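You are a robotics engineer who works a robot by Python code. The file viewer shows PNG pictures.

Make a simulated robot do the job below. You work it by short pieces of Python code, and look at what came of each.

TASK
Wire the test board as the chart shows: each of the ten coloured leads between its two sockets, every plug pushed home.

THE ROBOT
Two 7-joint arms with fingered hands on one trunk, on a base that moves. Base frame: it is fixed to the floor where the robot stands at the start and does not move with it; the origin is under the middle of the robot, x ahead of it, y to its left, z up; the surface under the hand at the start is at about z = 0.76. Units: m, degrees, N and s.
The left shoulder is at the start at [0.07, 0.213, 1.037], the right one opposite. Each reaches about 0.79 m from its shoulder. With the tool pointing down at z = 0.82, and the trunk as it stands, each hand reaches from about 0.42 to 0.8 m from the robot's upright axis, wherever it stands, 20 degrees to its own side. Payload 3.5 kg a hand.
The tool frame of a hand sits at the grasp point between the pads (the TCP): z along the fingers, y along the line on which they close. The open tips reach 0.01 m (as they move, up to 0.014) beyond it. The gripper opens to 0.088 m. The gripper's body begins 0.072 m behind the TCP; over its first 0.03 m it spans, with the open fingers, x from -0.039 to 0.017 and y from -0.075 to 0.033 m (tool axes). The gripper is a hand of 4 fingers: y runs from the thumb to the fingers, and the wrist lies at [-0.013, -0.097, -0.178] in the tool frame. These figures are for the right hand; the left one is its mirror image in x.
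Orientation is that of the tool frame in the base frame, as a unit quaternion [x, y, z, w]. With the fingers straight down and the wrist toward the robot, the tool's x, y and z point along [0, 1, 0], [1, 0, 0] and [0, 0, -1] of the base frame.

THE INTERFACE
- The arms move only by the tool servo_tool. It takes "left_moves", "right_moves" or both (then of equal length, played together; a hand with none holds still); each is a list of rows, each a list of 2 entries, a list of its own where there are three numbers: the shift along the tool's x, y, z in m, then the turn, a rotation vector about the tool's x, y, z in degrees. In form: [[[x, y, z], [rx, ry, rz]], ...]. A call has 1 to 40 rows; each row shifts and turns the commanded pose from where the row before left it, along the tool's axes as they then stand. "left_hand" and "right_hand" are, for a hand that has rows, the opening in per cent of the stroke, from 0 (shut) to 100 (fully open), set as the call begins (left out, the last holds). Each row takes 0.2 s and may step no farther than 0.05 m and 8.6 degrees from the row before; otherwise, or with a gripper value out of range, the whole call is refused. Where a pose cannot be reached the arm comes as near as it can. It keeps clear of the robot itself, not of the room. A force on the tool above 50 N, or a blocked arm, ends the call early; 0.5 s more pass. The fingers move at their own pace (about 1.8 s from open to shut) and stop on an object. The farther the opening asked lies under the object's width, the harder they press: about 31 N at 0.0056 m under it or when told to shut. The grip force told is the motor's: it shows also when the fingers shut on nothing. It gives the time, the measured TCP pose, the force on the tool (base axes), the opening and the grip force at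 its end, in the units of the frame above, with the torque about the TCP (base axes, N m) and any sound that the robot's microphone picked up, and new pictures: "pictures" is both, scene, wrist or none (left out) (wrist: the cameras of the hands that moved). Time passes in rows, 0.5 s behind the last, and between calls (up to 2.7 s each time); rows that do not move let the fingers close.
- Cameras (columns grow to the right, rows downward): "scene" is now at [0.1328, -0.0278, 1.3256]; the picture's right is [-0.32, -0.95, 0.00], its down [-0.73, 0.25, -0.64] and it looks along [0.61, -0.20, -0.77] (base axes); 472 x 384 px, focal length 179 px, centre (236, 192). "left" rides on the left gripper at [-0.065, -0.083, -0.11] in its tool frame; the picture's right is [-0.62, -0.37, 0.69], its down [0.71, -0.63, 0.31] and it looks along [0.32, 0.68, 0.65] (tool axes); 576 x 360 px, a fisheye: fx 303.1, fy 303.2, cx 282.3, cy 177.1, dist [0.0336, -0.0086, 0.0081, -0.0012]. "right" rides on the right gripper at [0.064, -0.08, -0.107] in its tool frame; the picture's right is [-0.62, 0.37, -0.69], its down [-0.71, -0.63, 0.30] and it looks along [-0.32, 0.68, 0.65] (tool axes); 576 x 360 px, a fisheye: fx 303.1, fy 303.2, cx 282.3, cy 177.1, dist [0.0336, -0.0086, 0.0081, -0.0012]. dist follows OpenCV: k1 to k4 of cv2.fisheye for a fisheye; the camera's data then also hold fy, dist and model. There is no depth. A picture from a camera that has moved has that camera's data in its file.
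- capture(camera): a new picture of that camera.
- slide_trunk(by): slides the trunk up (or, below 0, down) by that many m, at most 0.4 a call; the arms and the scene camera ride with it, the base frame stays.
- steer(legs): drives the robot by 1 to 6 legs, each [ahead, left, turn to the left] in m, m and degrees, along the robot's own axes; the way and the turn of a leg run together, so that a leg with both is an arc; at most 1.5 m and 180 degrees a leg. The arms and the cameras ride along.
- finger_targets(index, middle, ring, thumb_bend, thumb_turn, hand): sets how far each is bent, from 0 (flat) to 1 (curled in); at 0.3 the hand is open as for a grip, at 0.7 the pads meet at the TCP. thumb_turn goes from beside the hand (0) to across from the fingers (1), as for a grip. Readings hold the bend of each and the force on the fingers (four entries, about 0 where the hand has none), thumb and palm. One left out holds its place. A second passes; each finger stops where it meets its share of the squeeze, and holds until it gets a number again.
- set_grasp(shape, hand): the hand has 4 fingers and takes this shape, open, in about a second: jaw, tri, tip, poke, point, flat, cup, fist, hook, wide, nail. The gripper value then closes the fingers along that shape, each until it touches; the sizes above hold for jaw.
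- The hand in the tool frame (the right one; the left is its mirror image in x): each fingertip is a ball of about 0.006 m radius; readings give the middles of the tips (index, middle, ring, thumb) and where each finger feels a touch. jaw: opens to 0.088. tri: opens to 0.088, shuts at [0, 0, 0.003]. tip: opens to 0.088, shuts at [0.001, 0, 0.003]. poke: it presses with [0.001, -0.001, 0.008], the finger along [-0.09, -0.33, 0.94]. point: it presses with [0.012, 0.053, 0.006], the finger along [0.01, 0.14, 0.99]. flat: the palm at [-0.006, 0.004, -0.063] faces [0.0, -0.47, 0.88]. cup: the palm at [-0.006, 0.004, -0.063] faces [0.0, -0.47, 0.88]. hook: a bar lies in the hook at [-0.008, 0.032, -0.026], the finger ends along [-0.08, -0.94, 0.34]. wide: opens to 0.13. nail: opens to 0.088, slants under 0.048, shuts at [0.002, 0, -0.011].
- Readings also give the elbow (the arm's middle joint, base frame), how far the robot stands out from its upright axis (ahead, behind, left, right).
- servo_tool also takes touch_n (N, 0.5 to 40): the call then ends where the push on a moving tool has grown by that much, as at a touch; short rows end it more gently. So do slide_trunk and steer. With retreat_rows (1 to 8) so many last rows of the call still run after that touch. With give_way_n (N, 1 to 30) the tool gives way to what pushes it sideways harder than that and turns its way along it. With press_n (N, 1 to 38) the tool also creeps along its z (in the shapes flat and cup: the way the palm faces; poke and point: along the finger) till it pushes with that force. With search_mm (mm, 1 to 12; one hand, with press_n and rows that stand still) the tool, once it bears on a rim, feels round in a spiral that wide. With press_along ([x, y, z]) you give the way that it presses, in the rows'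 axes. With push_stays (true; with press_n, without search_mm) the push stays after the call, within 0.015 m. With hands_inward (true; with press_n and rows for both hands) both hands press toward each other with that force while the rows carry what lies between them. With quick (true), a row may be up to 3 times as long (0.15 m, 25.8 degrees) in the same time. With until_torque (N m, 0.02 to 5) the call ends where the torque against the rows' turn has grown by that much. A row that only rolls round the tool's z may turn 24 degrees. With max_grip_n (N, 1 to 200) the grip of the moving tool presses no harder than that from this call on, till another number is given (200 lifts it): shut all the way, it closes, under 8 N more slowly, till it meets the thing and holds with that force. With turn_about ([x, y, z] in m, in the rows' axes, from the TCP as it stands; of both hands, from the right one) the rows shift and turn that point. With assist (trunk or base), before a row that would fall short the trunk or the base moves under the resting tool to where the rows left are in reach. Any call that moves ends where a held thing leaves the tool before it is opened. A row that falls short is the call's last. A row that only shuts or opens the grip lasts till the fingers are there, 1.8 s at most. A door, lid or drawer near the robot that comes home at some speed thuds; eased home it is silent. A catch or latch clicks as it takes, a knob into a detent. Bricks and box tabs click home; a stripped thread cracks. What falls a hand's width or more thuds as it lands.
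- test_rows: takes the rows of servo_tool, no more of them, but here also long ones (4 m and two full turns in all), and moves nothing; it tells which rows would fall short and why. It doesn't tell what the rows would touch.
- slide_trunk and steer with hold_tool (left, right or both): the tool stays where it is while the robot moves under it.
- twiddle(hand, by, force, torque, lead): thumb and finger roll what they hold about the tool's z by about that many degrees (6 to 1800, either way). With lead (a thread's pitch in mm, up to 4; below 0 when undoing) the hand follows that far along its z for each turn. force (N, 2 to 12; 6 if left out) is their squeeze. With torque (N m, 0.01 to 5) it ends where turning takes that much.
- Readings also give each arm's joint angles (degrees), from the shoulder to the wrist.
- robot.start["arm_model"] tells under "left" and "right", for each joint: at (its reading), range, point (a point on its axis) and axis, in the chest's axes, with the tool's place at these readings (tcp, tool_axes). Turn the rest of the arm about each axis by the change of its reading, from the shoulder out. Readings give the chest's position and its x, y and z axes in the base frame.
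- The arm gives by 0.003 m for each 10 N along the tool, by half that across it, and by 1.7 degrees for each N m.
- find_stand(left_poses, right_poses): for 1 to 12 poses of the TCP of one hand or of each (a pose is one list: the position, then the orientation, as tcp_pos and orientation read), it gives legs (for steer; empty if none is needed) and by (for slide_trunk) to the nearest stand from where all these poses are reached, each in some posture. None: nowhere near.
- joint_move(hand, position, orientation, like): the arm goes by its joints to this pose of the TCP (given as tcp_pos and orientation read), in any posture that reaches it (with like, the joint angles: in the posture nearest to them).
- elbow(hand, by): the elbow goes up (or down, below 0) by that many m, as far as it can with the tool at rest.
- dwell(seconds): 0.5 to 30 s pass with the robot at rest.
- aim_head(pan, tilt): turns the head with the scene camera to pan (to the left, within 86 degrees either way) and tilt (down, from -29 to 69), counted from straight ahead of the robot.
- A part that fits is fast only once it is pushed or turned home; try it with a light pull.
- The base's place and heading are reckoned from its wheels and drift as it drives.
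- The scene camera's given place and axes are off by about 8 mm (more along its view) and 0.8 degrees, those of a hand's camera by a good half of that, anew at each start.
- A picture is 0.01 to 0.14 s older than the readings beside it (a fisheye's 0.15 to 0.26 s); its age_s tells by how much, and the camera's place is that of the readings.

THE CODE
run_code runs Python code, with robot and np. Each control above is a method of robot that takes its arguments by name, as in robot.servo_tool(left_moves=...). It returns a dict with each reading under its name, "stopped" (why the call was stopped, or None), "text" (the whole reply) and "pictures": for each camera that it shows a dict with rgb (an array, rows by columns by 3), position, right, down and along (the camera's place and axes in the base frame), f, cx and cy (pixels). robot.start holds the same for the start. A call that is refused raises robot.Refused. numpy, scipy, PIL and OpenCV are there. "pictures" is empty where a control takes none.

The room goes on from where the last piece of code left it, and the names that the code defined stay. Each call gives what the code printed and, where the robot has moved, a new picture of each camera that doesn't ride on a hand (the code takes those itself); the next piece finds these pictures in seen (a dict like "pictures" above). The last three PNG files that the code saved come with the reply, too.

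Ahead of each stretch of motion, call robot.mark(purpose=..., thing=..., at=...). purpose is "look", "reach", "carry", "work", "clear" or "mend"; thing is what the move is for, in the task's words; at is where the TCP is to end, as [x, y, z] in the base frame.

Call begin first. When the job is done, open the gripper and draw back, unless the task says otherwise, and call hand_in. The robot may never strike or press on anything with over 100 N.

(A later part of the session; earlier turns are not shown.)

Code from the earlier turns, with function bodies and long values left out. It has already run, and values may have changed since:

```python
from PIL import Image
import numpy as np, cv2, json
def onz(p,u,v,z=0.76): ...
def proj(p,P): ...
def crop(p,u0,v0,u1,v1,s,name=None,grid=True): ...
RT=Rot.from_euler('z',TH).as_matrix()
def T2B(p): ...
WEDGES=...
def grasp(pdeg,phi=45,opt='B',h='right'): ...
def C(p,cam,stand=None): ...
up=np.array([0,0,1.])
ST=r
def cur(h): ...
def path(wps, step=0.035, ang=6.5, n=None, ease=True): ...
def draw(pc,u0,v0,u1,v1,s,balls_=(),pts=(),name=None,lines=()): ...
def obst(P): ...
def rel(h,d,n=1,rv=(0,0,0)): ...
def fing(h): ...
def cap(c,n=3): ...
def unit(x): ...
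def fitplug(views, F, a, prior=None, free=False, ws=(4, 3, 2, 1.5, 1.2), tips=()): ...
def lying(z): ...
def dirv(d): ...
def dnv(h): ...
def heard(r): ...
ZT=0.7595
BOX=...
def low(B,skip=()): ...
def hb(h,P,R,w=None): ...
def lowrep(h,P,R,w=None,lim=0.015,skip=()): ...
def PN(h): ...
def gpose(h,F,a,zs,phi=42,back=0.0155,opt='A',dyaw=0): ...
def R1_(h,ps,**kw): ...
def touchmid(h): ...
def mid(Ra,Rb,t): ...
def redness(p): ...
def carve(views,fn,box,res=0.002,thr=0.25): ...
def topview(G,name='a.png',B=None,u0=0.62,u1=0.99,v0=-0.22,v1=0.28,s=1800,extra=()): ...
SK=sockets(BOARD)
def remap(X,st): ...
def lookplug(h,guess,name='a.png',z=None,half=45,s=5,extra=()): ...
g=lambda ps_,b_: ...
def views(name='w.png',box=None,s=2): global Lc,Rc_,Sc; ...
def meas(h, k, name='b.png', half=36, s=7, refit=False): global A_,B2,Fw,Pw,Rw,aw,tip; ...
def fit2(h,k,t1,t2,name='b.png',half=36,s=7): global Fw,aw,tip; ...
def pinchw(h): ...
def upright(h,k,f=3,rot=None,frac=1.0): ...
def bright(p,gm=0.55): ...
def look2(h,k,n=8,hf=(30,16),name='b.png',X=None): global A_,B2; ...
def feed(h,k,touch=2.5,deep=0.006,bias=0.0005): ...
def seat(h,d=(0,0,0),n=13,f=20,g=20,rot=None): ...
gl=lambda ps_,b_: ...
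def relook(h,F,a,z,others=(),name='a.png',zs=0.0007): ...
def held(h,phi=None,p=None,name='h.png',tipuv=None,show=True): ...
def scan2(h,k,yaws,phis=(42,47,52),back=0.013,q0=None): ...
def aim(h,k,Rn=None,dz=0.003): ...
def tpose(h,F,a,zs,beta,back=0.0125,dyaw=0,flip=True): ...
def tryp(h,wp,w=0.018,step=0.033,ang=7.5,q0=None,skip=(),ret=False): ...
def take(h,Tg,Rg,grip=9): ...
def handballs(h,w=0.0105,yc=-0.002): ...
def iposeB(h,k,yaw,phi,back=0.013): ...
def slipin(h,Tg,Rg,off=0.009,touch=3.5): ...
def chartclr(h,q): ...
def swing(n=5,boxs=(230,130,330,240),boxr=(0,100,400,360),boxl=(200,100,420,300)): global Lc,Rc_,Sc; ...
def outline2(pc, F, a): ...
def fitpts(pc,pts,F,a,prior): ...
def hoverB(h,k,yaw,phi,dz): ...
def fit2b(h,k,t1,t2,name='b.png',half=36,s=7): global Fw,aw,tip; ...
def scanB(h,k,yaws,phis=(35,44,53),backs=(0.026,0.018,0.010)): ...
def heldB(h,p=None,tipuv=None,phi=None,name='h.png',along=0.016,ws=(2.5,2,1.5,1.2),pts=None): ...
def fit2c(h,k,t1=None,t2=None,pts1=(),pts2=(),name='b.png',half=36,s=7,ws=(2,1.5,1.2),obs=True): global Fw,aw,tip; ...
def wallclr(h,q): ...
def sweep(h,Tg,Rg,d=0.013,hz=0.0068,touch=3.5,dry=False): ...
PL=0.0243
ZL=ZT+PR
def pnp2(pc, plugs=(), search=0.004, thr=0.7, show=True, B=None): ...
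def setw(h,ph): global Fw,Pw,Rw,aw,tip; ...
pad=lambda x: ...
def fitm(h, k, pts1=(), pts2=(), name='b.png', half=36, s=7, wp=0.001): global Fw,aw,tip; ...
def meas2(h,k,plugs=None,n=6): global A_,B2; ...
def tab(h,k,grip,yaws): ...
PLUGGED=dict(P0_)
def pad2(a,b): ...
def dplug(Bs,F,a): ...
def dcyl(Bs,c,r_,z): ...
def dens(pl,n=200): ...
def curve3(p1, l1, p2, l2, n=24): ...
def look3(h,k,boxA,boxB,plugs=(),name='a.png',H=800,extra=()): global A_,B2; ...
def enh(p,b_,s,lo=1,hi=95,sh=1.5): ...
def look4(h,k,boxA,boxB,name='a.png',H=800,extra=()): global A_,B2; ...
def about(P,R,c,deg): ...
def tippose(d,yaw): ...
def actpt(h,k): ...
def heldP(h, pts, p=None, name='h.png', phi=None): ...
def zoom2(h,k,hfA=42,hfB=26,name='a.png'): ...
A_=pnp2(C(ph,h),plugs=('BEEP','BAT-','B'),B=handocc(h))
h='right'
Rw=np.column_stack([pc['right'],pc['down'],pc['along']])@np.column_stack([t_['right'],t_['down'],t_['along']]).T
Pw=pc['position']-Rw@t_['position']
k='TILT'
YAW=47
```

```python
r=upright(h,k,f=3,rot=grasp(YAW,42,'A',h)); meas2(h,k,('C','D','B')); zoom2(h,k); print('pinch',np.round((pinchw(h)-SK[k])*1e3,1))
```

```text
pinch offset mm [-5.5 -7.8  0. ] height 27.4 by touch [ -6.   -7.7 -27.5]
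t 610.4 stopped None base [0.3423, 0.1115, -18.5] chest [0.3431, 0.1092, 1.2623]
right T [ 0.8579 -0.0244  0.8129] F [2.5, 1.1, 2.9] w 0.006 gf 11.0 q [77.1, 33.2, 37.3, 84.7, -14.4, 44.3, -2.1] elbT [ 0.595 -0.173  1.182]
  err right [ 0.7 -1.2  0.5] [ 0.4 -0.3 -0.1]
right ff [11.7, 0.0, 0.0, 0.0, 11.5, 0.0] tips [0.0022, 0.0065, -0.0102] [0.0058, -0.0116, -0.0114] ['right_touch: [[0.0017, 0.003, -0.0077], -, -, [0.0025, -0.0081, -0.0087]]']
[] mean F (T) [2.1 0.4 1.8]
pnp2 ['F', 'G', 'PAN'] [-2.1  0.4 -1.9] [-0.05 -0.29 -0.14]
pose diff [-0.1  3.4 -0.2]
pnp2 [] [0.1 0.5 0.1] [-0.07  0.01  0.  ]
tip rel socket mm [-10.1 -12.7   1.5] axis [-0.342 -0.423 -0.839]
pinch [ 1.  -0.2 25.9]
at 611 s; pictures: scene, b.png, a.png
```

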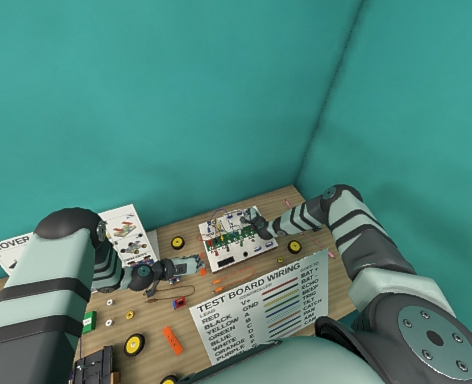

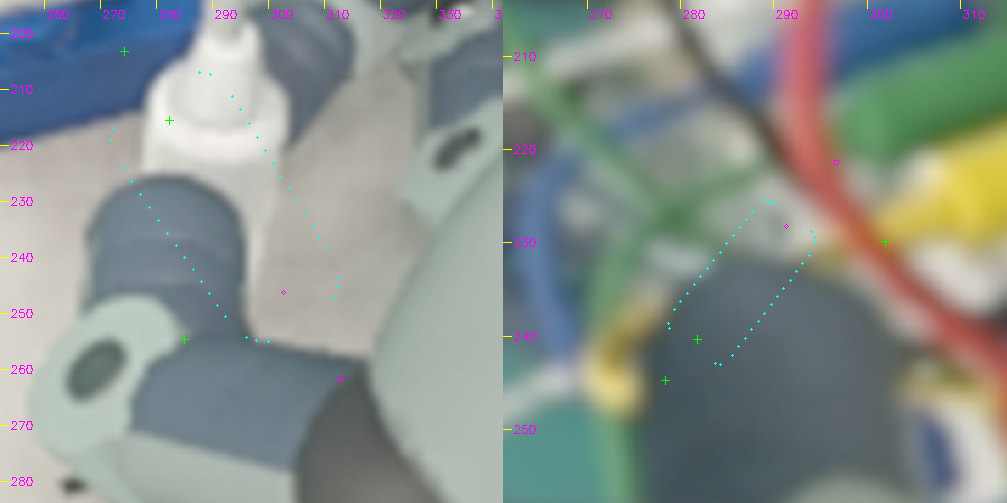

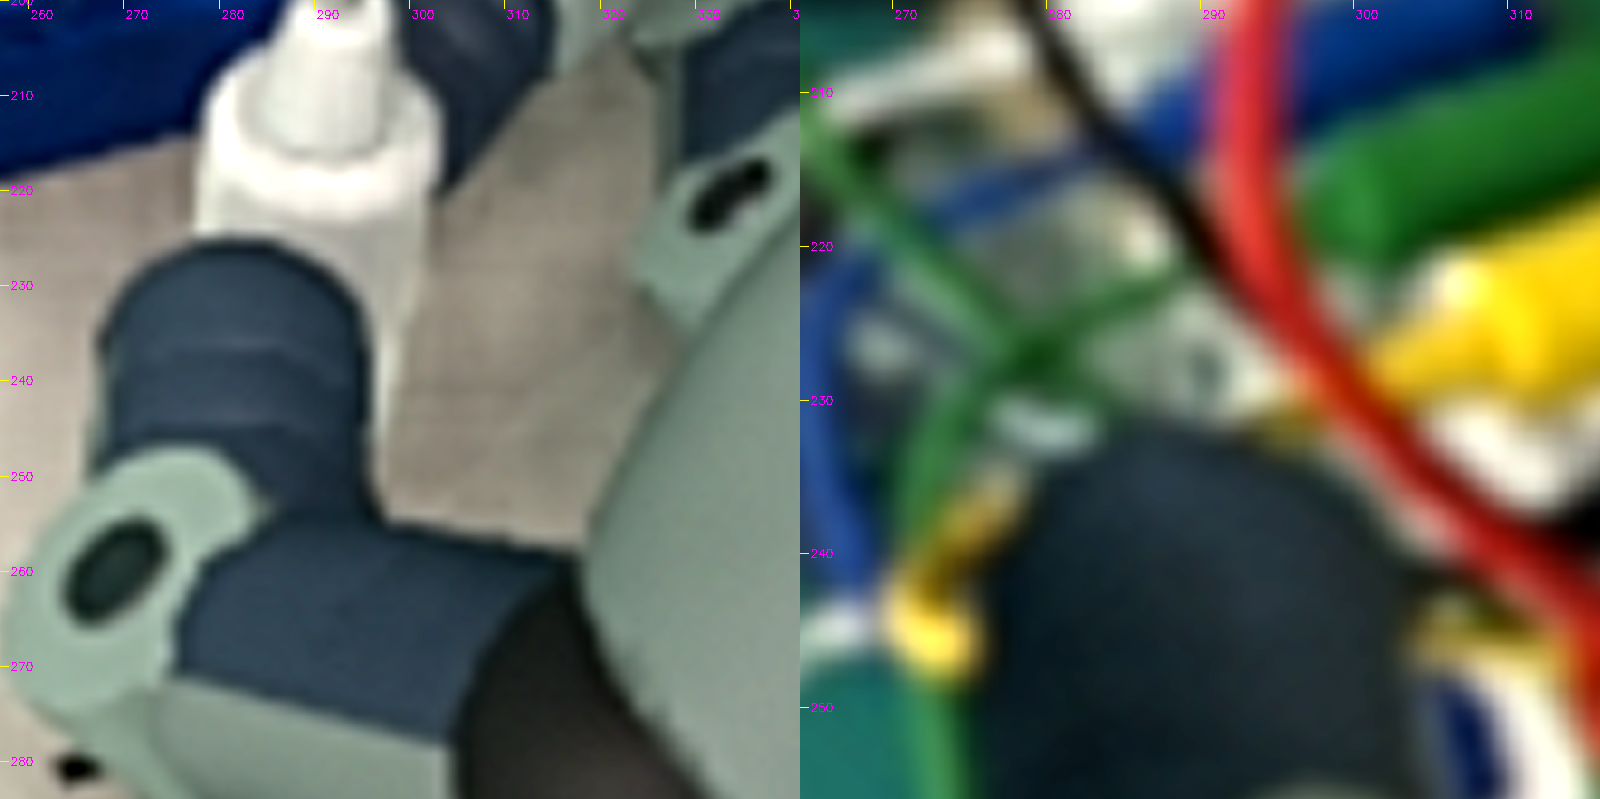

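```python
r=seat(h,d=(-0.0005,0.0003,0),n=9,f=25,g=30,rot=grasp(YAW,40,'A',h)); meas2(h,k,('C','D','B')); zoom2(h,k); print('pinch',np.round((pinchw(h)-SK[k])*1e3,1))
```

```text
t 612.8 stopped None base [0.3426, 0.1116, -18.4] chest [0.3448, 0.1118, 1.2621]
right T [ 0.8628 -0.0195  0.7949] F [9.6, 5.3, 9.5] w 0.0 gf 29.9 q [74.8, 30.7, 38.8, 80.6, -10.3, 43.8, -0.4] elbT [ 0.596 -0.162  1.173]
  err right [  5.7   4.9 -17.8] [-0.4 -0.  -0.2]
right ff [0.0, 0.0, 3.6, 0.1, 0.0, 0.0] tips [0.0045, 0.0017, -0.0118] [0.0082, -0.0044, -0.0134] ['right_touch: [-, -, [-0.0288, 0.0141, -0.027], -]']
[] moved mm [  4.9   4.9 -18. ] F (T) [7.8 7.7 9.5]
pnp2 ['F', 'G', 'PAN'] [-2.8  1.1 -0.9] [-0.05 -0.32 -0.29]
pose diff [-0.7  3.5 -0.5]
pnp2 [] [ 0.4  0.7 -1.5] [-0.02  0.03  0.01]
tip rel socket mm [ -6.2  -8.2 -15.9] axis [-0.366 -0.455 -0.812]
pinch [ 6.8  4.8 12.2]
at 613 s; pictures: scene, b.png, a.png
```

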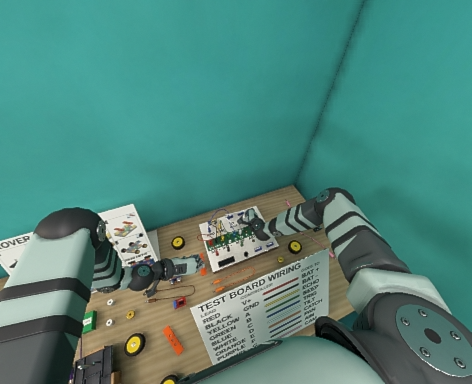

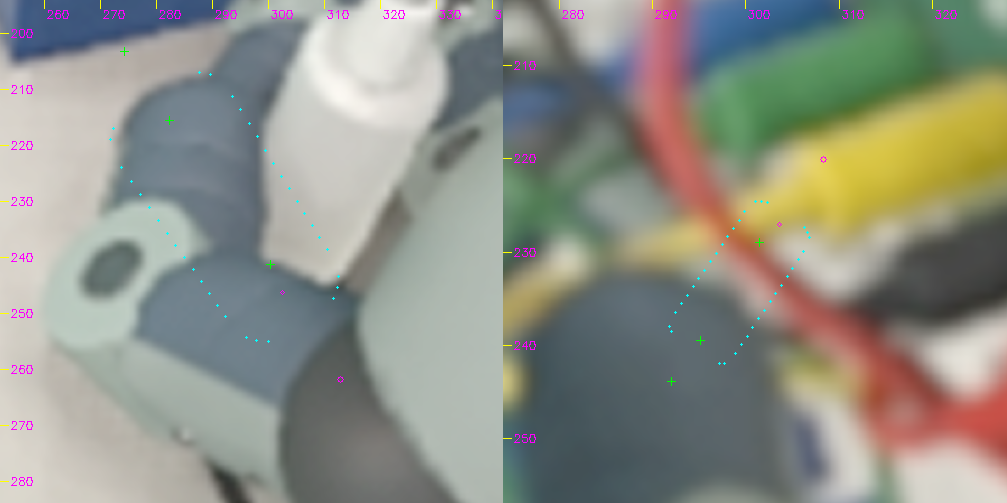

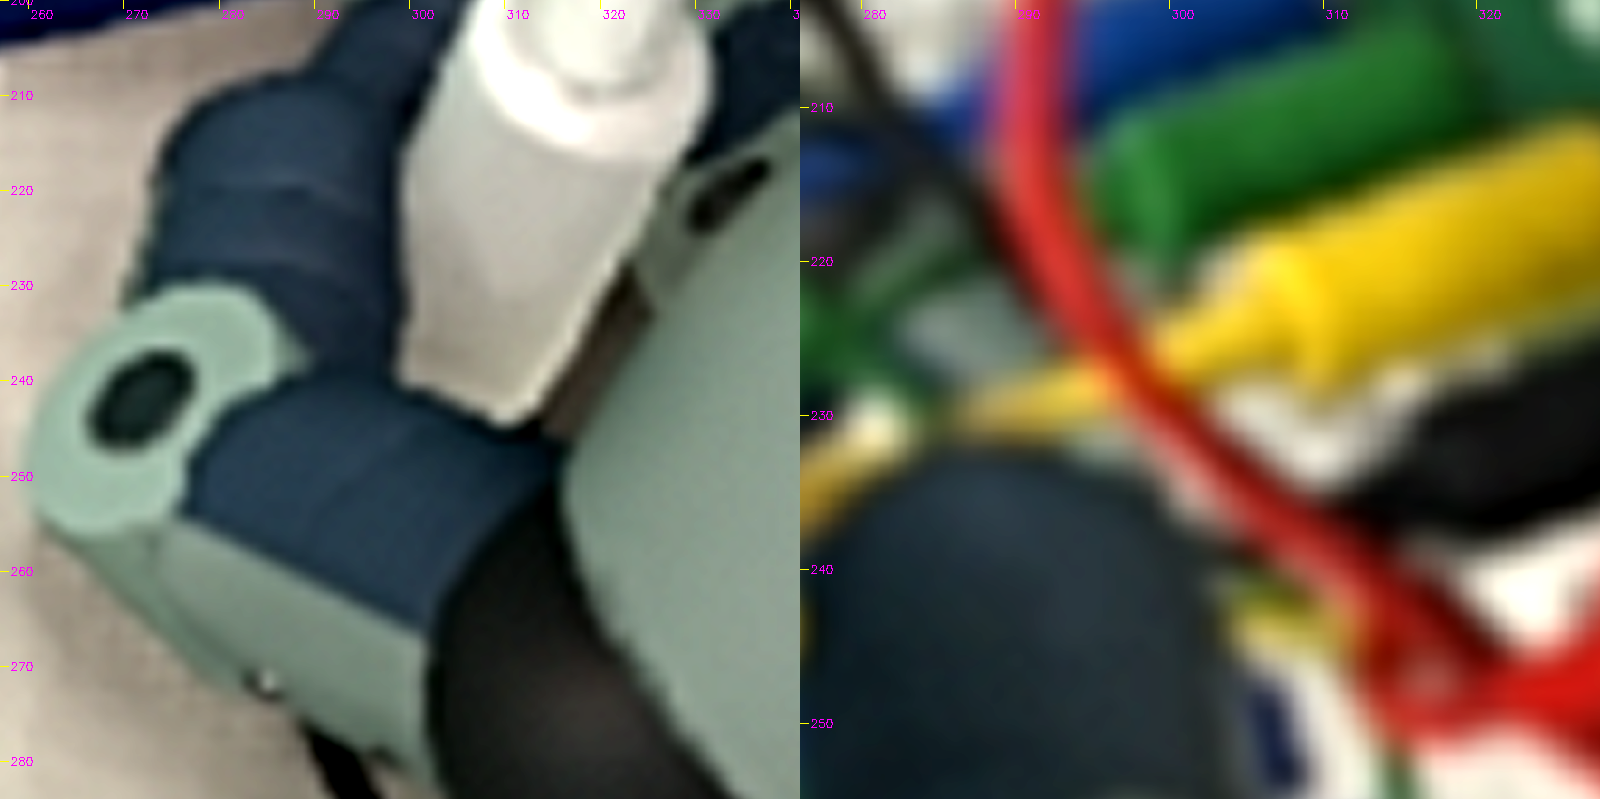

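```python
print(ST['text'][:2500]); P,R=cur(h); print(chartclr(h,ST['right_joint angles']),lowrep(h,P,R,0.002,lim=0.02))
views('w.png',box=(190,150,330,280))
```

```text
time_s: 612.8
left_tcp_pos: [0.7581, 0.0221, 0.8693]
left_orientation: [0.849, -0.363, 0.354, 0.149]
left_contact_force: [-0.8, 0.3, 0.3]
left_mean force: [-0.04, 0.08, 0.0]
left_torque: [0.0, -0.02, 0.0]
left_grip_width: 0.0223
left_finger_force: 0.0
left_shape: nail
left_bend: [0.71, 0.93, 0.95, 0.5, 1.0]
left_finger forces: [0.0, 0.0, 0.1, 0.0, 0.0, 0.0]
left_fingertips: [[-0.0023, 0.0173, -0.0116], [0.0061, -0.0032, -0.0403], [0.0203, -0.0063, -0.047], [-0.0016, -0.0179, -0.012]]
left_joint angles: [95.6, -4.2, -12.3, 103.4, -68.8, 18.4, -145.9]
left_elbow: [0.748, 0.1809, 1.2638]
right_tcp_pos: [0.8245, -0.2551, 0.7949]
right_orientation: [0.906, 0.251, 0.328, -0.088]
right_contact_force: [9.6, 5.3, 9.5]
right_mean force: [1.88, 1.5, 17.35]
right_torque: [-0.18, 0.22, 0.05]
right_grip_width: 0.0
right_finger_force: 29.9
right_shape: nail
right_bend: [0.77, 1.0, 1.0, 0.54, 1.0]
right_finger forces: [0.0, 0.0, 3.6, 0.1, 0.0, 0.0]
right_fingertips: [[0.0045, 0.0017, -0.0118], [-0.0072, -0.0022, -0.0504], [-0.0212, -0.0041, -0.055], [0.0082, -0.0044, -0.0134]]
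right_touch: [-, -, [-0.0288, 0.0141, -0.027], -]
right_joint angles: [74.8, 30.7, 38.8, 80.6, -10.3, 43.8, -0.4]
right_elbow: [0.5289, -0.3196, 1.1727]
right joints allow a turn about the tool's z of: [90.0, -70.0]
trunk travel left (down, up): [-0.826, 0.014]
robot x, y, heading: [0.3426, 0.1116, -18.4]
stands out: [0.601, 0.265, 0.297, 0.423]
chest position: [0.3448, 0.1118, 1.2621]
chest axes: [[0.9481, -0.3181, -0.0038], [0.3181, 0.9481, -0.0016], [0.0041, 0.0003, 1.0]]
head pan, tilt: [-18.7, 50.1]
stops so far: 1
(0.057, 10, array([ 0.645, -0.115,  1.061,  0.047])) {'board': (0.001, 17), 'sTILT': (0.007, 26), 'mCAM': (0.011, 38)}
at 613 s; pictures: w.png
```

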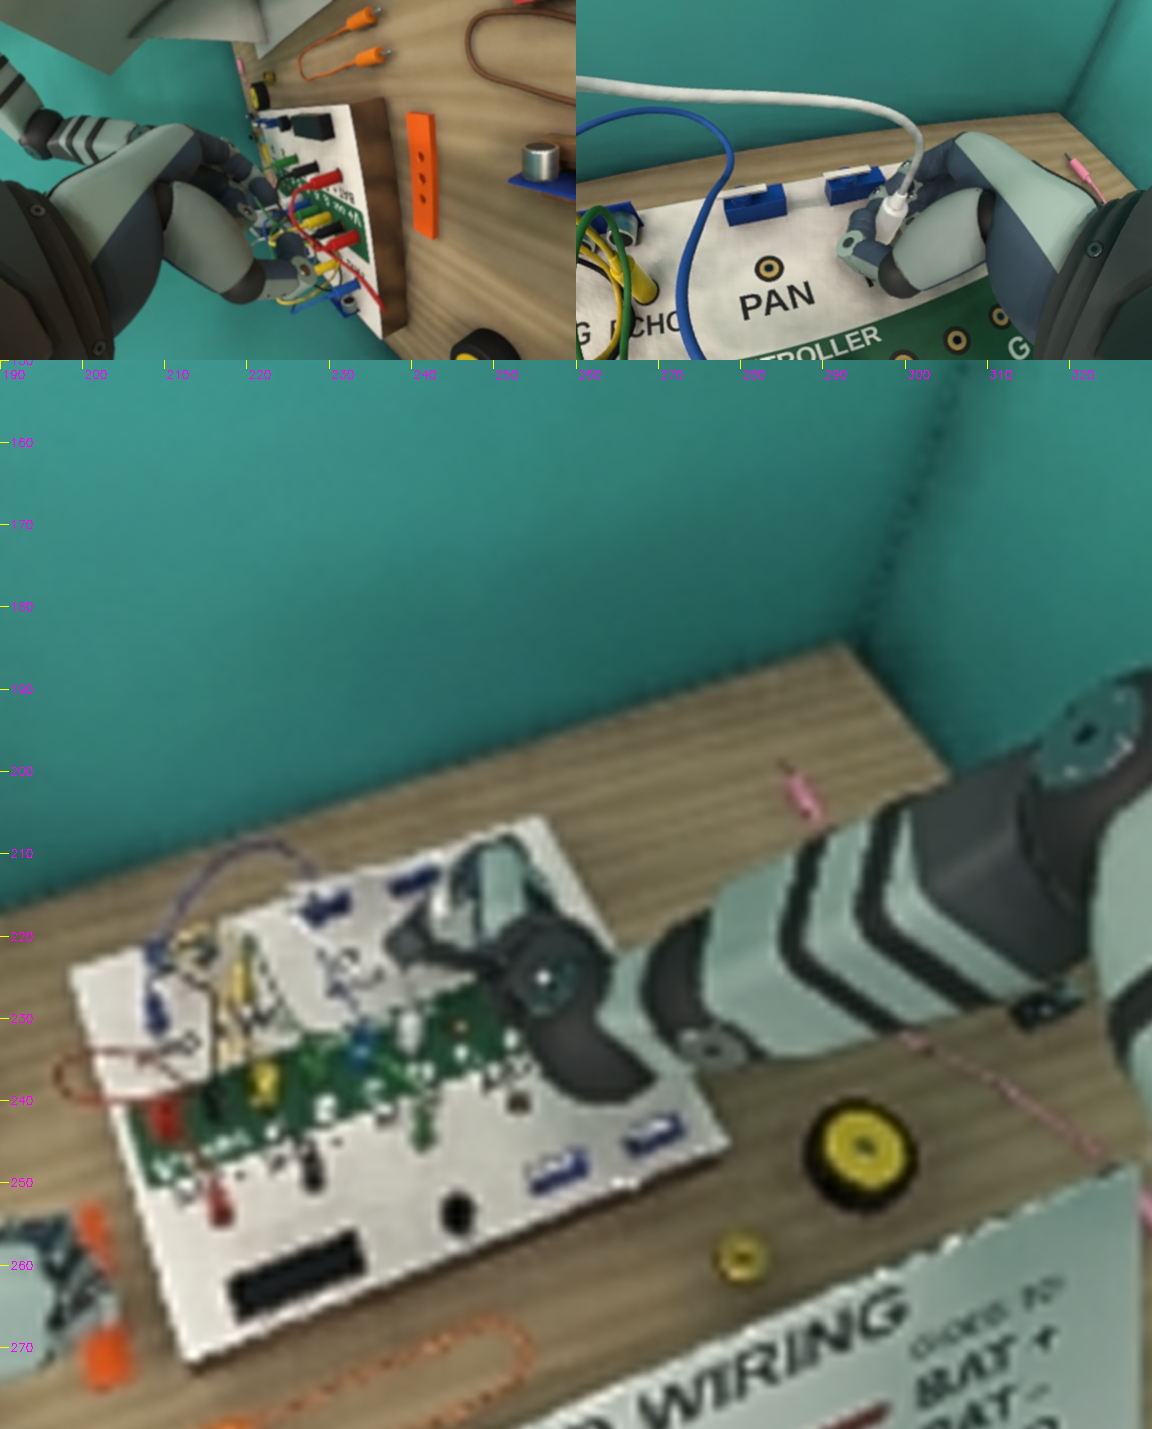

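```python
S=SK[k]
for hh in (0.0243,0.028,0.032,0.036): print(hh,np.round(proj(A_,S+hh*up),1))
Image.fromarray(np.hstack([draw(A_,270,160,360,260,8,pts=[S+x*up for x in (0,0.0243,0.028,0.032,0.036)]),enh(A_,(270,160,360,260),8)])).save('a.png')
print(ST['right_fingertips'], Rw.T@(S+0.02*up-Pw))
```

```text
0.0243 [309.9 212.8]
0.028 [311.5 207.8]
0.032 [313.4 202.2]
0.036 [315.4 196.2]
[[0.0045, 0.0017, -0.0118], [-0.0072, -0.0022, -0.0504], [-0.0212, -0.0041, -0.055], [0.0082, -0.0044, -0.0134]] [ 0.00510367 -0.00299583 -0.02383055]
at 613 s; pictures: a.png
```

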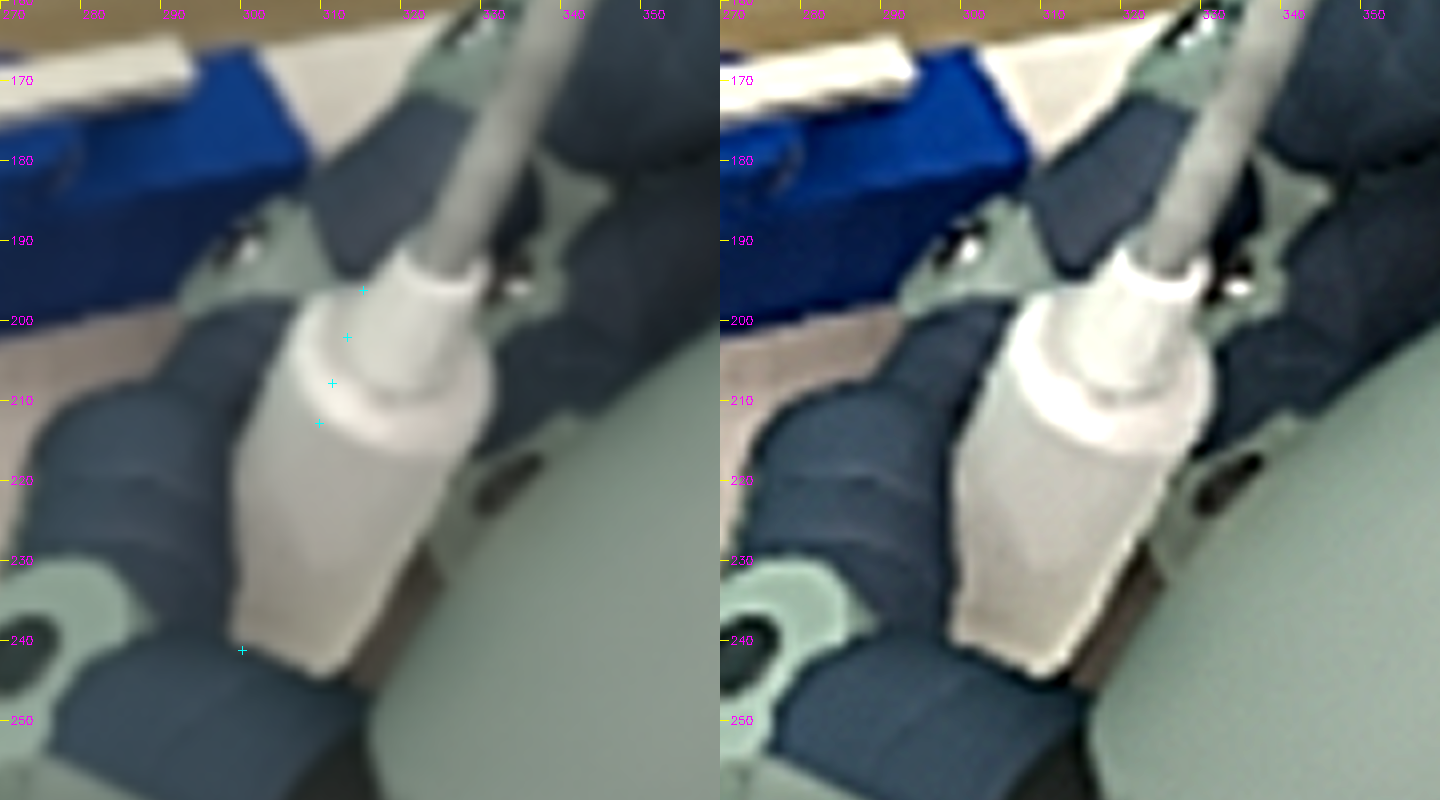

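```python
robot.mark(purpose='mend',thing='re-pinch the white plug in TILT',at=list(T2B(SK[k]+0.01*up)))
P,R=cur(h); dP=Pw-P
Rn=grasp(YAW,42,'A',h); c=SK[k]+0.0185*up-0.0022*dirv(YAW); Pn=c-Rn@PN(h)-dP
print(np.round((Pn-P)*1e3,1))
r=R1_(h,[(P+0.004*up,R),(P+0.007*up,R),(P+0.007*up,R)],right_hand=22); fing(h)
P,R=cur(h); r=R1_(h,path([(P,R),(Pn,Rn)],n=4)+[(Pn,Rn)]); fing(h)
meas2(h,k,('C','D','B')); print('pinch',np.round((Pw+Rw@PN(h)-SK[k])*1e3,1))
Image.fromarray(np.hstack([draw(A_,250,170,340,270,8,pts=[S+x*up for x in (0,0.0243,0.028,0.032,0.036)]),enh(A_,(250,170,340,270),8)])).save('a.png')
```

```text
[-6.2 -5.1 10.6]
t 614.0 stopped None base [0.3421, 0.1114, -18.5] chest [0.3415, 0.1102, 1.2614]
right T [ 0.8549 -0.026   0.7959] F [-0.2, 2.2, 2.9] w 0.0209 gf 0.1 q [75.5, 31.5, 38.1, 82.3, -10.6, 44.4, -0.8] elbT [ 0.594 -0.164  1.175]
  err right [-7.9 -6.5 -6. ] [-0.2  0.1 -0.1]
right ff [0.0, 0.0, 2.4, 0.1, 0.0, 0.1] tips [0.002, 0.0155, -0.0105] [0.0016, -0.0159, -0.0111] ['right_touch: [-, -, [-0.0301, 0.0212, -0.0251], -]']
t 615.3 stopped None base [0.3424, 0.1115, -18.5] chest [0.3432, 0.1088, 1.263]
right T [ 0.8582 -0.0232  0.8051] F [0.4, -0.2, -1.0] w 0.0206 gf 0.1 q [76.3, 32.5, 37.1, 83.4, -13.9, 43.6, -1.2] elbT [ 0.598 -0.173  1.179]
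  err right [ 1.5  1.4 -0.4] [ 0.3  0.3 -0.1]
right ff [0.0, 0.0, 0.0, 0.1, 0.0, 0.0] tips [0.002, 0.0155, -0.0105] [0.0019, -0.0167, -0.0114] []
pnp2 ['F', 'G', 'PAN'] [-1.4  0.6 -1.5] [-0.05 -0.48 -0.21]
pose diff [-0.3  2.6  0.1]
pnp2 ['PAN'] [-0.4  5.5  0.4] [ 1.04 -0.64  0.09]
tip rel socket mm [-10.2 -12.4  -5.9] axis [-0.351 -0.424 -0.835]
pinch [ 0.5 -1.3 18.7]
at 615 s; pictures: scene, b.png, a.png
```

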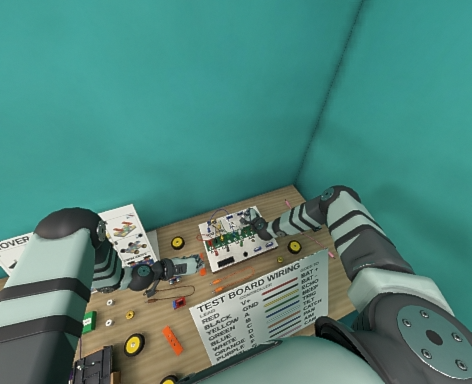

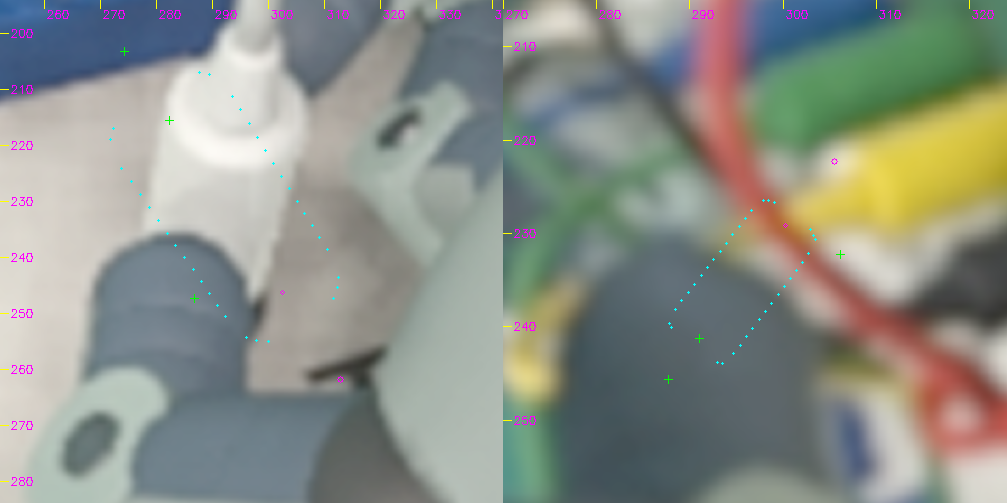

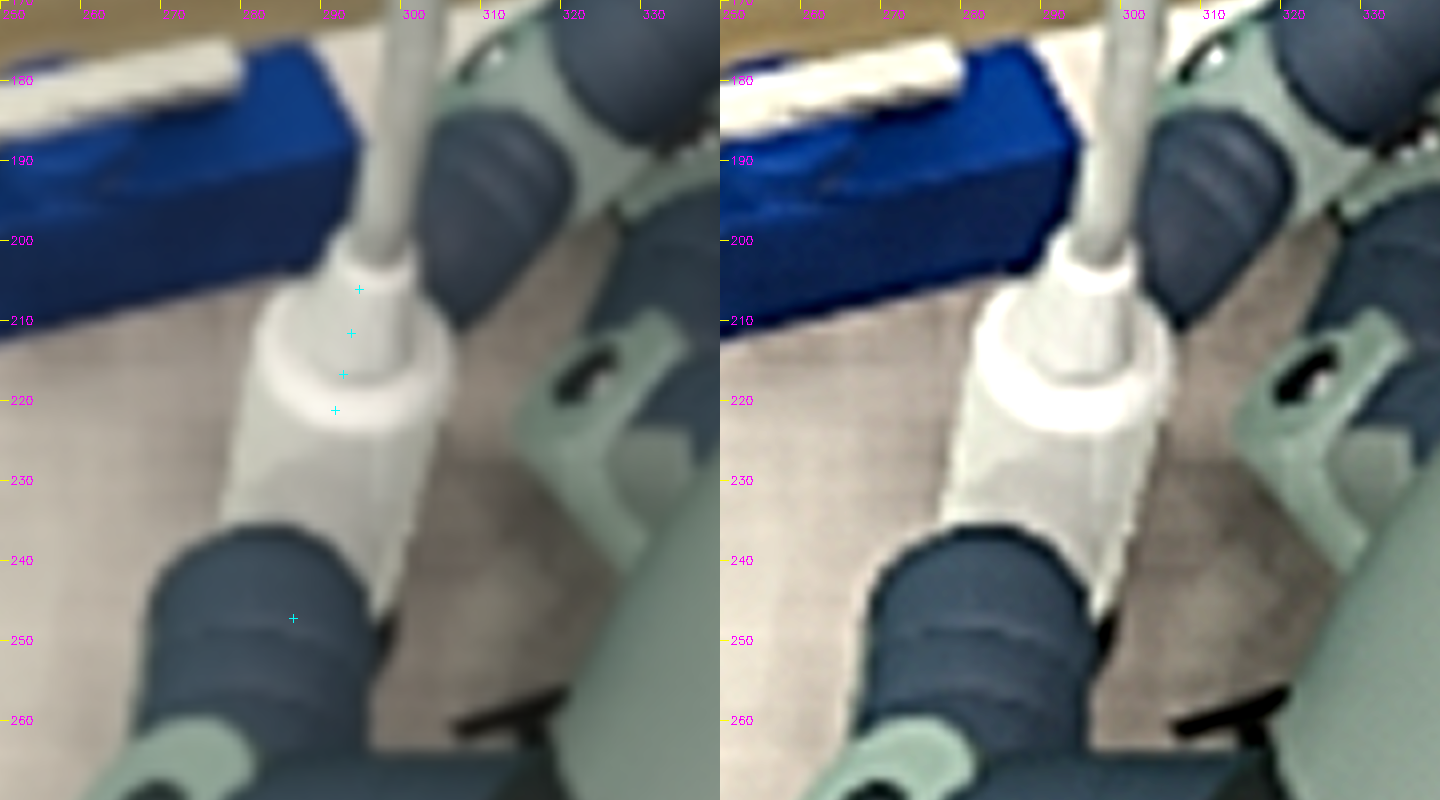

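```python
r=R1_(h,rel(h,-0.0008*dirv(YAW)+0.0008*dirv(YAW+90),1)*4,right_hand=0,max_grip_n=14); fing(h)
def outw(h,phi=40):
    t=np.array(ST[h+'_fingertips']); d=touchmid(h)-(t[0]+t[3])/2; R=cur(h)[1]; f=R[:,2].copy(); f[2]=0; return np.round(np.array([(R@d)@unit(f),(R@d)[2]])*1e3,1)
print('outward, up',outw(h),'F',np.round(RT.T@np.array(ST[h+'_mean force']),1))
```

```text
t 617.3 stopped None base [0.3423, 0.1115, -18.5] chest [0.3428, 0.1088, 1.2631]
right T [ 0.858  -0.0237  0.8056] F [-0.5, -0.4, 0.6] w 0.0049 gf 13.8 q [76.4, 32.6, 37.1, 83.5, -13.9, 43.6, -1.3] elbT [ 0.594 -0.174  1.179]
  err right [ 1.  -0.5  0.5] [-0.1 -0.1  0.1]
right ff [13.1, 0.1, 0.0, 0.1, 12.9, 0.0] tips [0.0036, 0.0062, -0.0095] [0.0014, -0.0141, -0.0123] ['right_touch: [[0.0006, 0.0015, -0.0062], -, -, [-0.0001, -0.0091, -0.0082]]']
outward, up [ 0.8 -4.3] F [-0.2 -0.1  0.1]
at 617 s; pictures: scene
```

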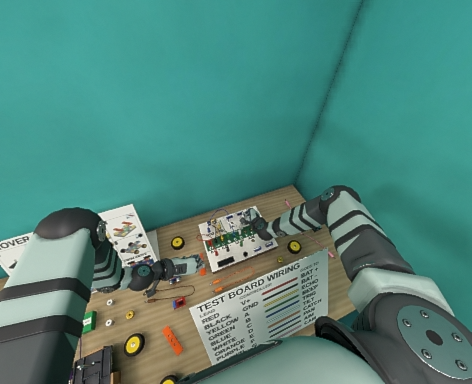

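```python
def seat2(h,d,n=8,f=26,g=30,ramp=3,rot=None):
    P0,R0_=cur(h); c=PN(h); Rn=R0_ if rot is None else rot; ps=[]
    for i in range(n):
        Ri=mid(R0_,Rn,min(1,(i+1)/5)); ps.append((P0+R0_@c+np.array(d)*min(1,(i+1)/ramp)-Ri@c,Ri))
    r=R1_(h,ps,**{h+'_hand':0},max_grip_n=g,press_n=f,press_along=dnv(h)); fing(h)
    print(heard(r),'moved mm',np.round((cur(h)[0]-P0)*1e3,1),'F (T)',np.round(RT.T@np.array(r[h+'_contact_force']),1),'outw',outw(h) if touchmid(h) is not None else None); return r
robot.mark(purpose='work',thing='push the second white plug home in TILT',at=list(T2B(SK[k]+0.002*up)))
r=seat2(h,-0.004*dirv(48),n=7); meas2(h,k,('C','D','B'))
Image.fromarray(np.hstack([draw(A_,250,170,340,270,8,pts=[S+x*up for x in (0,0.0243,0.028,0.032,0.036)]),enh(A_,(250,170,340,270),8)])).save('a.png')
```

```text
t 618.9 stopped None base [0.3423, 0.1115, -18.5] chest [0.3387, 0.1124, 1.2637]
right T [ 0.8568 -0.0263  0.7978] F [-4.2, 0.0, 24.7] w 0.0037 gf 30.0 q [74.1, 31.3, 36.5, 79.8, -16.2, 42.5, -0.7] elbT [ 0.592 -0.165  1.167]
  err right [ 1.4  0.4 -7.8] [ 0.4 -0.9 -0. ]
right ff [31.4, 0.1, 1.2, 0.1, 34.3, 0.1] tips [0.0025, 0.0049, -0.0102] [0.005, -0.014, -0.0114] ['right_touch: [[0.0019, 0.0007, -0.0053], -, [-0.0289, 0.0151, -0.0264], [0.0031, -0.0099, -0.0068]]']
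['heard: snap'] moved mm [-1.3 -2.5 -7.8] F (T) [-4.  -1.2 24.7] outw [ 2.3 -4.3]
pnp2 ['F', 'G', 'PAN'] [-2.   0.4 -0.6] [-0.04 -0.41 -0.14]
pose diff [ 0.2  3.1 -0.9]
pnp2 [] [0.2 0.8 0. ] [-0.07  0.02  0.  ]
tip rel socket mm [-10.8 -14.8 -14.5] axis [-0.337 -0.418 -0.844]
at 619 s; pictures: scene, b.png, a.png
```

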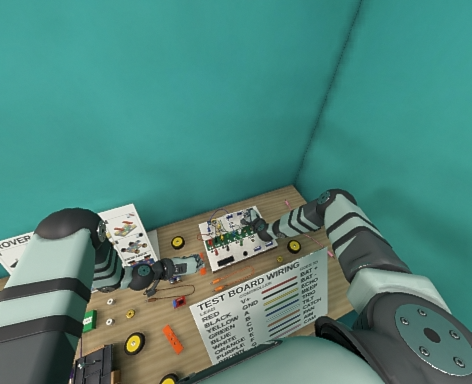

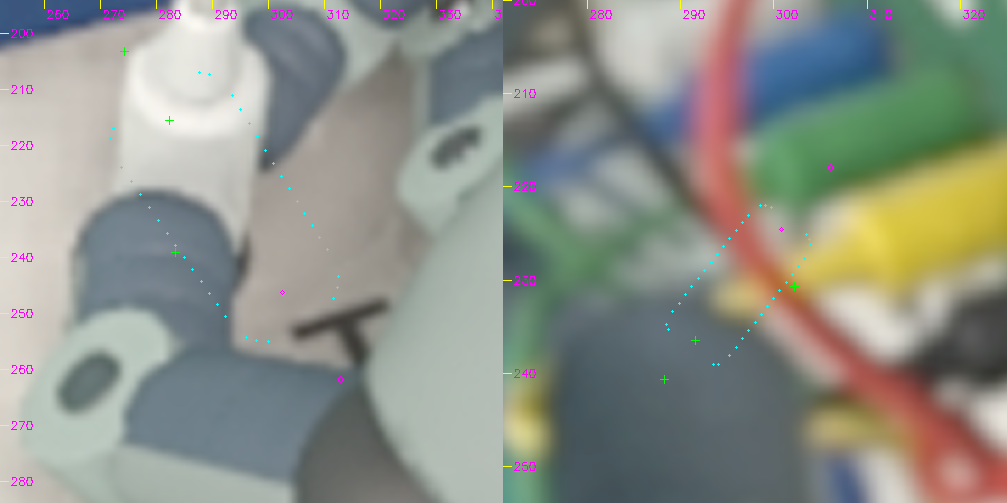

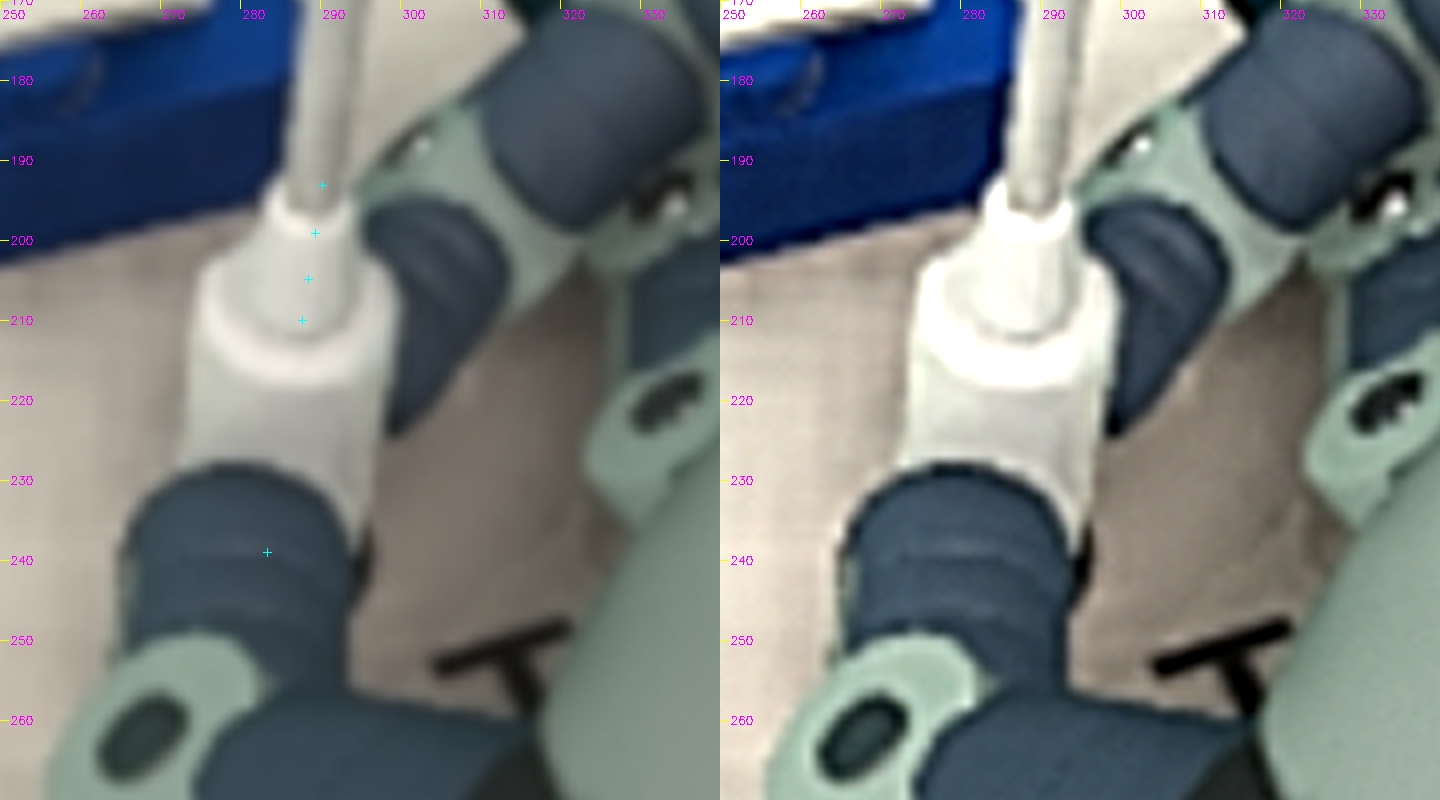

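```python
PLUGGED['TILT']='white'
print({k_:np.round(v,3).tolist() for k_,v in BOX.items()})
Lc=C(cap('left',4),'left'); Sc=C(cap('scene',4),'scene')
Image.fromarray(np.hstack([crop(Lc,280,0,420,100,6)[:599],crop(Sc,190,240,290,300,10)[:599]])).save('a.png')
```

```text
{'board': [0.675, 0.905, -0.12, 0.179, 0.796], 'sonar': [0.879, 0.896, 0.094, 0.139, 0.814], 'sPAN': [0.882, 0.895, 0.013, 0.05, 0.814], 'sTILT': [0.882, 0.895, -0.043, -0.006, 0.814], 'mCAM': [0.873, 0.9, -0.102, -0.065, 0.804], 'bat': [0.681, 0.703, 0.08, 0.15, 0.808], 'buz': [0.681, 0.703, 0.018, 0.04, 0.806], 'sAIM': [0.686, 0.699, -0.043, -0.006, 0.814], 'sCATCH': [0.686, 0.699, -0.099, -0.062, 0.814], 'table': [0.35, 1.0, -0.41, 2.0, 0.76], 'motorR': [0.725, 0.785, -0.26, -0.2, 0.784], 'wheelR': [0.61, 0.68, -0.232, -0.162, 0.786], 'gearR': [0.605, 0.635, -0.118, -0.088, 0.772], 'pcb1': [0.73, 0.76, -0.38, -0.35, 0.772], 'pcb2': [0.68, 0.7, -0.375, -0.325, 0.768], 'wheelB': [0.82, 0.89, 0.252, 0.322, 0.786], 'strip': [0.68, 0.775, 0.198, 0.222, 0.766], 'sonar2': [0.69, 0.715, 0.3, 0.355, 0.8], 'redmod': [0.595, 0.625, 0.298, 0.348, 0.79]}
at 619 s; pictures: a.png
```

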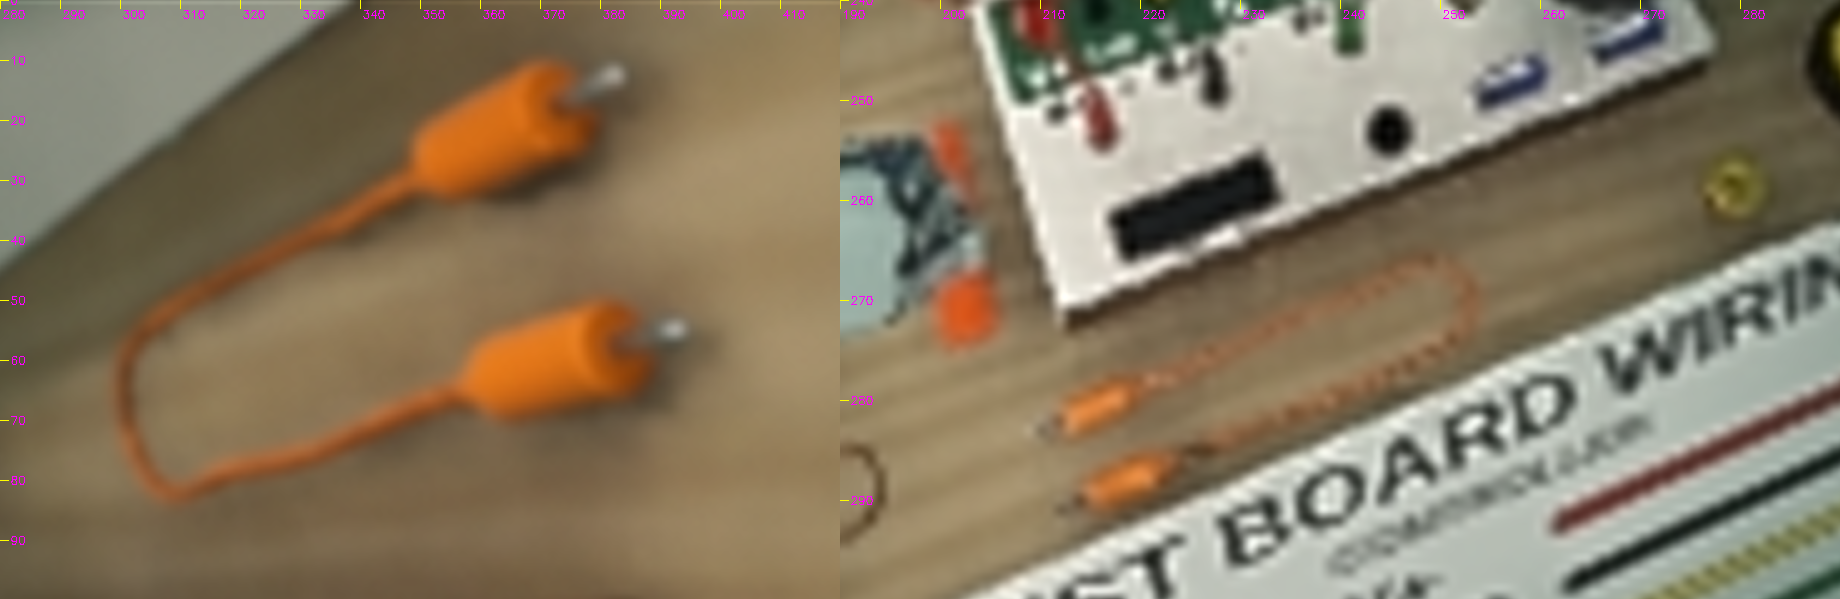

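```python
print(WEDGES)
OR=[]
for nose,rear in (((383.5,57),(363,63.5)),((374,17.5),(354,27))):
    n_=onz(Lc,*nose,ZL); r_=onz(Lc,*rear,ZL); F,a,q=fitplug([(Lc,None)],n_,unit(n_-r_),prior=lying(ZL),ws=(3,2,1.5,1.2)); print(np.round(F,4),np.degrees(np.arctan2(a[1],a[0])),q); OR.append((F,a))
print(onz(Lc,309,82,ZT),onz(Lc,300,62,ZT),onz(Sc,253.5,270,ZT),onz(Sc,214,281.5,ZL))
def hchart(h,P,R,w=0.022):
    b=hb(h,P,R,w); d=obst(b[:,:3])['chart']-b[:,3]; return round(float(d.min()),3),int(d.argmin())
for i,(F,a) in enumerate(OR):
  for hh,opt,dys in (('right','A',(0,15,25,35,45)),('left','B',(0,-15,-25,-35,-45))):
    for dy in dys:
        s=''
        for b_ in (10,25,42,52):
            Tg,Rg=gpose(hh,F,a,ZT,phi=b_,opt=opt,dyaw=dy); lo=low(hb(hh,Tg,Rg,0.022),('table',)); m=min(lo,key=lambda x:lo[x][0])
            s+=' | b%d ch%s %s %.3f/%d'%(b_,hchart(hh,Tg,Rg),m,lo[m][0],lo[m][1])
        print(i,hh[0],opt,dy,s)
```

```text
{'chart': ([(0.385, 0.75), (0.575, 0.75), (0.548, 1.023), (0.536, 1.023)], (-0.178, 0.254)), 'sheet': ([(0.78, 0.75), (0.98, 0.75), (0.935, 1.022)], (0.375, 0.8))}
[0.6427 0.1898 0.7652] 90.33487798379493 [(27, 27)]
[0.613  0.1893 0.7652] 89.35852626561716 [(23, 23)]
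[0.64623978 0.03310083 0.7595    ] [0.61946901 0.02004561 0.7595    ] [0.62524359 0.01816244 0.7595    ] [0.6413063  0.18492995 0.7652    ]
0 r A 0  | b10 ch(-0.022, 12) board -0.011/29 | b25 ch(-0.021, 12) board -0.011/29 | b42 ch(-0.022, 0) board -0.011/29 | b52 ch(-0.024, 0) board -0.011/29
0 r A 15  | b10 ch(-0.031, 12) board -0.006/29 | b25 ch(-0.022, 12) board -0.012/29 | b42 ch(-0.012, 12) board -0.014/29 | b52 ch(-0.008, 12) board -0.015/29
0 r A 25  | b10 ch(-0.033, 12) board -0.006/44 | b25 ch(-0.019, 12) bat -0.012/11 | b42 ch(-0.004, 12) board -0.021/11 | b52 ch(0.004, 12) board -0.022/11
0 r A 35  | b10 ch(-0.033, 12) board -0.009/44 | b25 ch(-0.014, 12) bat -0.015/11 | b42 ch(0.006, 12) bat -0.022/11 | b52 ch(0.018, 12) board -0.030/11
0 r A 45  | b10 ch(-0.03, 12) board -0.010/44 | b25 ch(-0.007, 12) board -0.013/44 | b42 ch(0.019, 12) bat -0.022/8 | b52 ch(0.033, 12) board -0.031/11
0 l B 0  | b10 ch(-0.023, 12) board -0.011/29 | b25 ch(-0.026, 12) board -0.011/29 | b42 ch(-0.029, 12) board -0.011/29 | b52 ch(-0.031, 12) board -0.011/29
0 l B -15  | b10 ch(-0.042, 12) board -0.008/29 | b25 ch(-0.049, 12) board -0.006/29 | b42 ch(-0.056, 12) board -0.004/29 | b52 ch(-0.048, 13) board -0.004/29
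0 l B -25  | b10 ch(-0.05, 12) board -0.004/29 | b25 ch(-0.061, 12) board -0.002/29 | b42 ch(-0.065, 12) board 0.000/26 | b52 ch(-0.061, 13) board 0.001/26
0 l B -35  | b10 ch(-0.056, 12) board -0.004/44 | b25 ch(-0.07, 12) board 0.000/44 | b42 ch(-0.066, 13) board 0.004/26 | b52 ch(-0.063, 14) board 0.005/26
0 l B -45  | b10 ch(-0.057, 12) board -0.005/44 | b25 ch(-0.074, 12) board 0.001/44 | b42 ch(-0.072, 13) board 0.008/44 | b52 ch(-0.069, 14) board 0.009/26
1 r A 0  | b10 ch(-0.049, 12) board 0.019/29 | b25 ch(-0.051, 0) board 0.019/29 | b42 ch(-0.054, 0) board 0.019/29 | b52 ch(-0.055, 0) board 0.019/29
1 r A 15  | b10 ch(-0.06, 12) board 0.020/29 | b25 ch(-0.052, 12) board 0.018/29 | b42 ch(-0.043, 12) board 0.016/29 | b52 ch(-0.038, 12) board 0.015/29
1 r A 25  | b10 ch(-0.063, 12) board 0.022/11 | b25 ch(-0.05, 12) board 0.013/11 | b42 ch(-0.035, 12) board 0.009/11 | b52 ch(-0.027, 12) board 0.008/11
1 r A 35  | b10 ch(-0.063, 12) board 0.019/11 | b25 ch(-0.045, 12) board 0.008/11 | b42 ch(-0.024, 12) board 0.002/11 | b52 ch(-0.013, 12) board 0.001/11
1 r A 45  | b10 ch(-0.06, 12) board 0.016/11 | b25 ch(-0.038, 12) board 0.004/11 | b42 ch(-0.012, 12) board -0.003/11 | b52 ch(0.001, 12) board -0.005/11
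1 l B 0  | b10 ch(-0.054, 12) board 0.019/29 | b25 ch(-0.057, 12) board 0.019/29 | b42 ch(-0.061, 12) board 0.019/29 | b52 ch(-0.053, 0) board 0.019/29
1 l B -15  | b10 ch(-0.073, 12) board 0.022/29 | b25 ch(-0.081, 12) board 0.024/29 | b42 ch(-0.075, 13) board 0.026/29 | b52 ch(-0.073, 0) board 0.027/29
1 l B -25  | b10 ch(-0.067, 12) board 0.026/29 | b25 ch(-0.071, 12) board 0.029/29 | b42 ch(-0.075, 0) board 0.031/26 | b52 ch(-0.084, 0) board 0.031/26
1 l B -35  | b10 ch(-0.062, 12) board 0.026/44 | b25 ch(-0.064, 12) board 0.030/44 | b42 ch(-0.08, 0) board 0.034/26 | b52 ch(-0.091, 0) board 0.035/26
1 l B -45  | b10 ch(-0.062, 13) board 0.025/44 | b25 ch(-0.062, 14) board 0.031/44 | b42 ch(-0.083, 0) board 0.038/44 | b52 ch(-0.094, 0) board 0.039/26
at 619 s; pictures: none, as the robot has not moved
```

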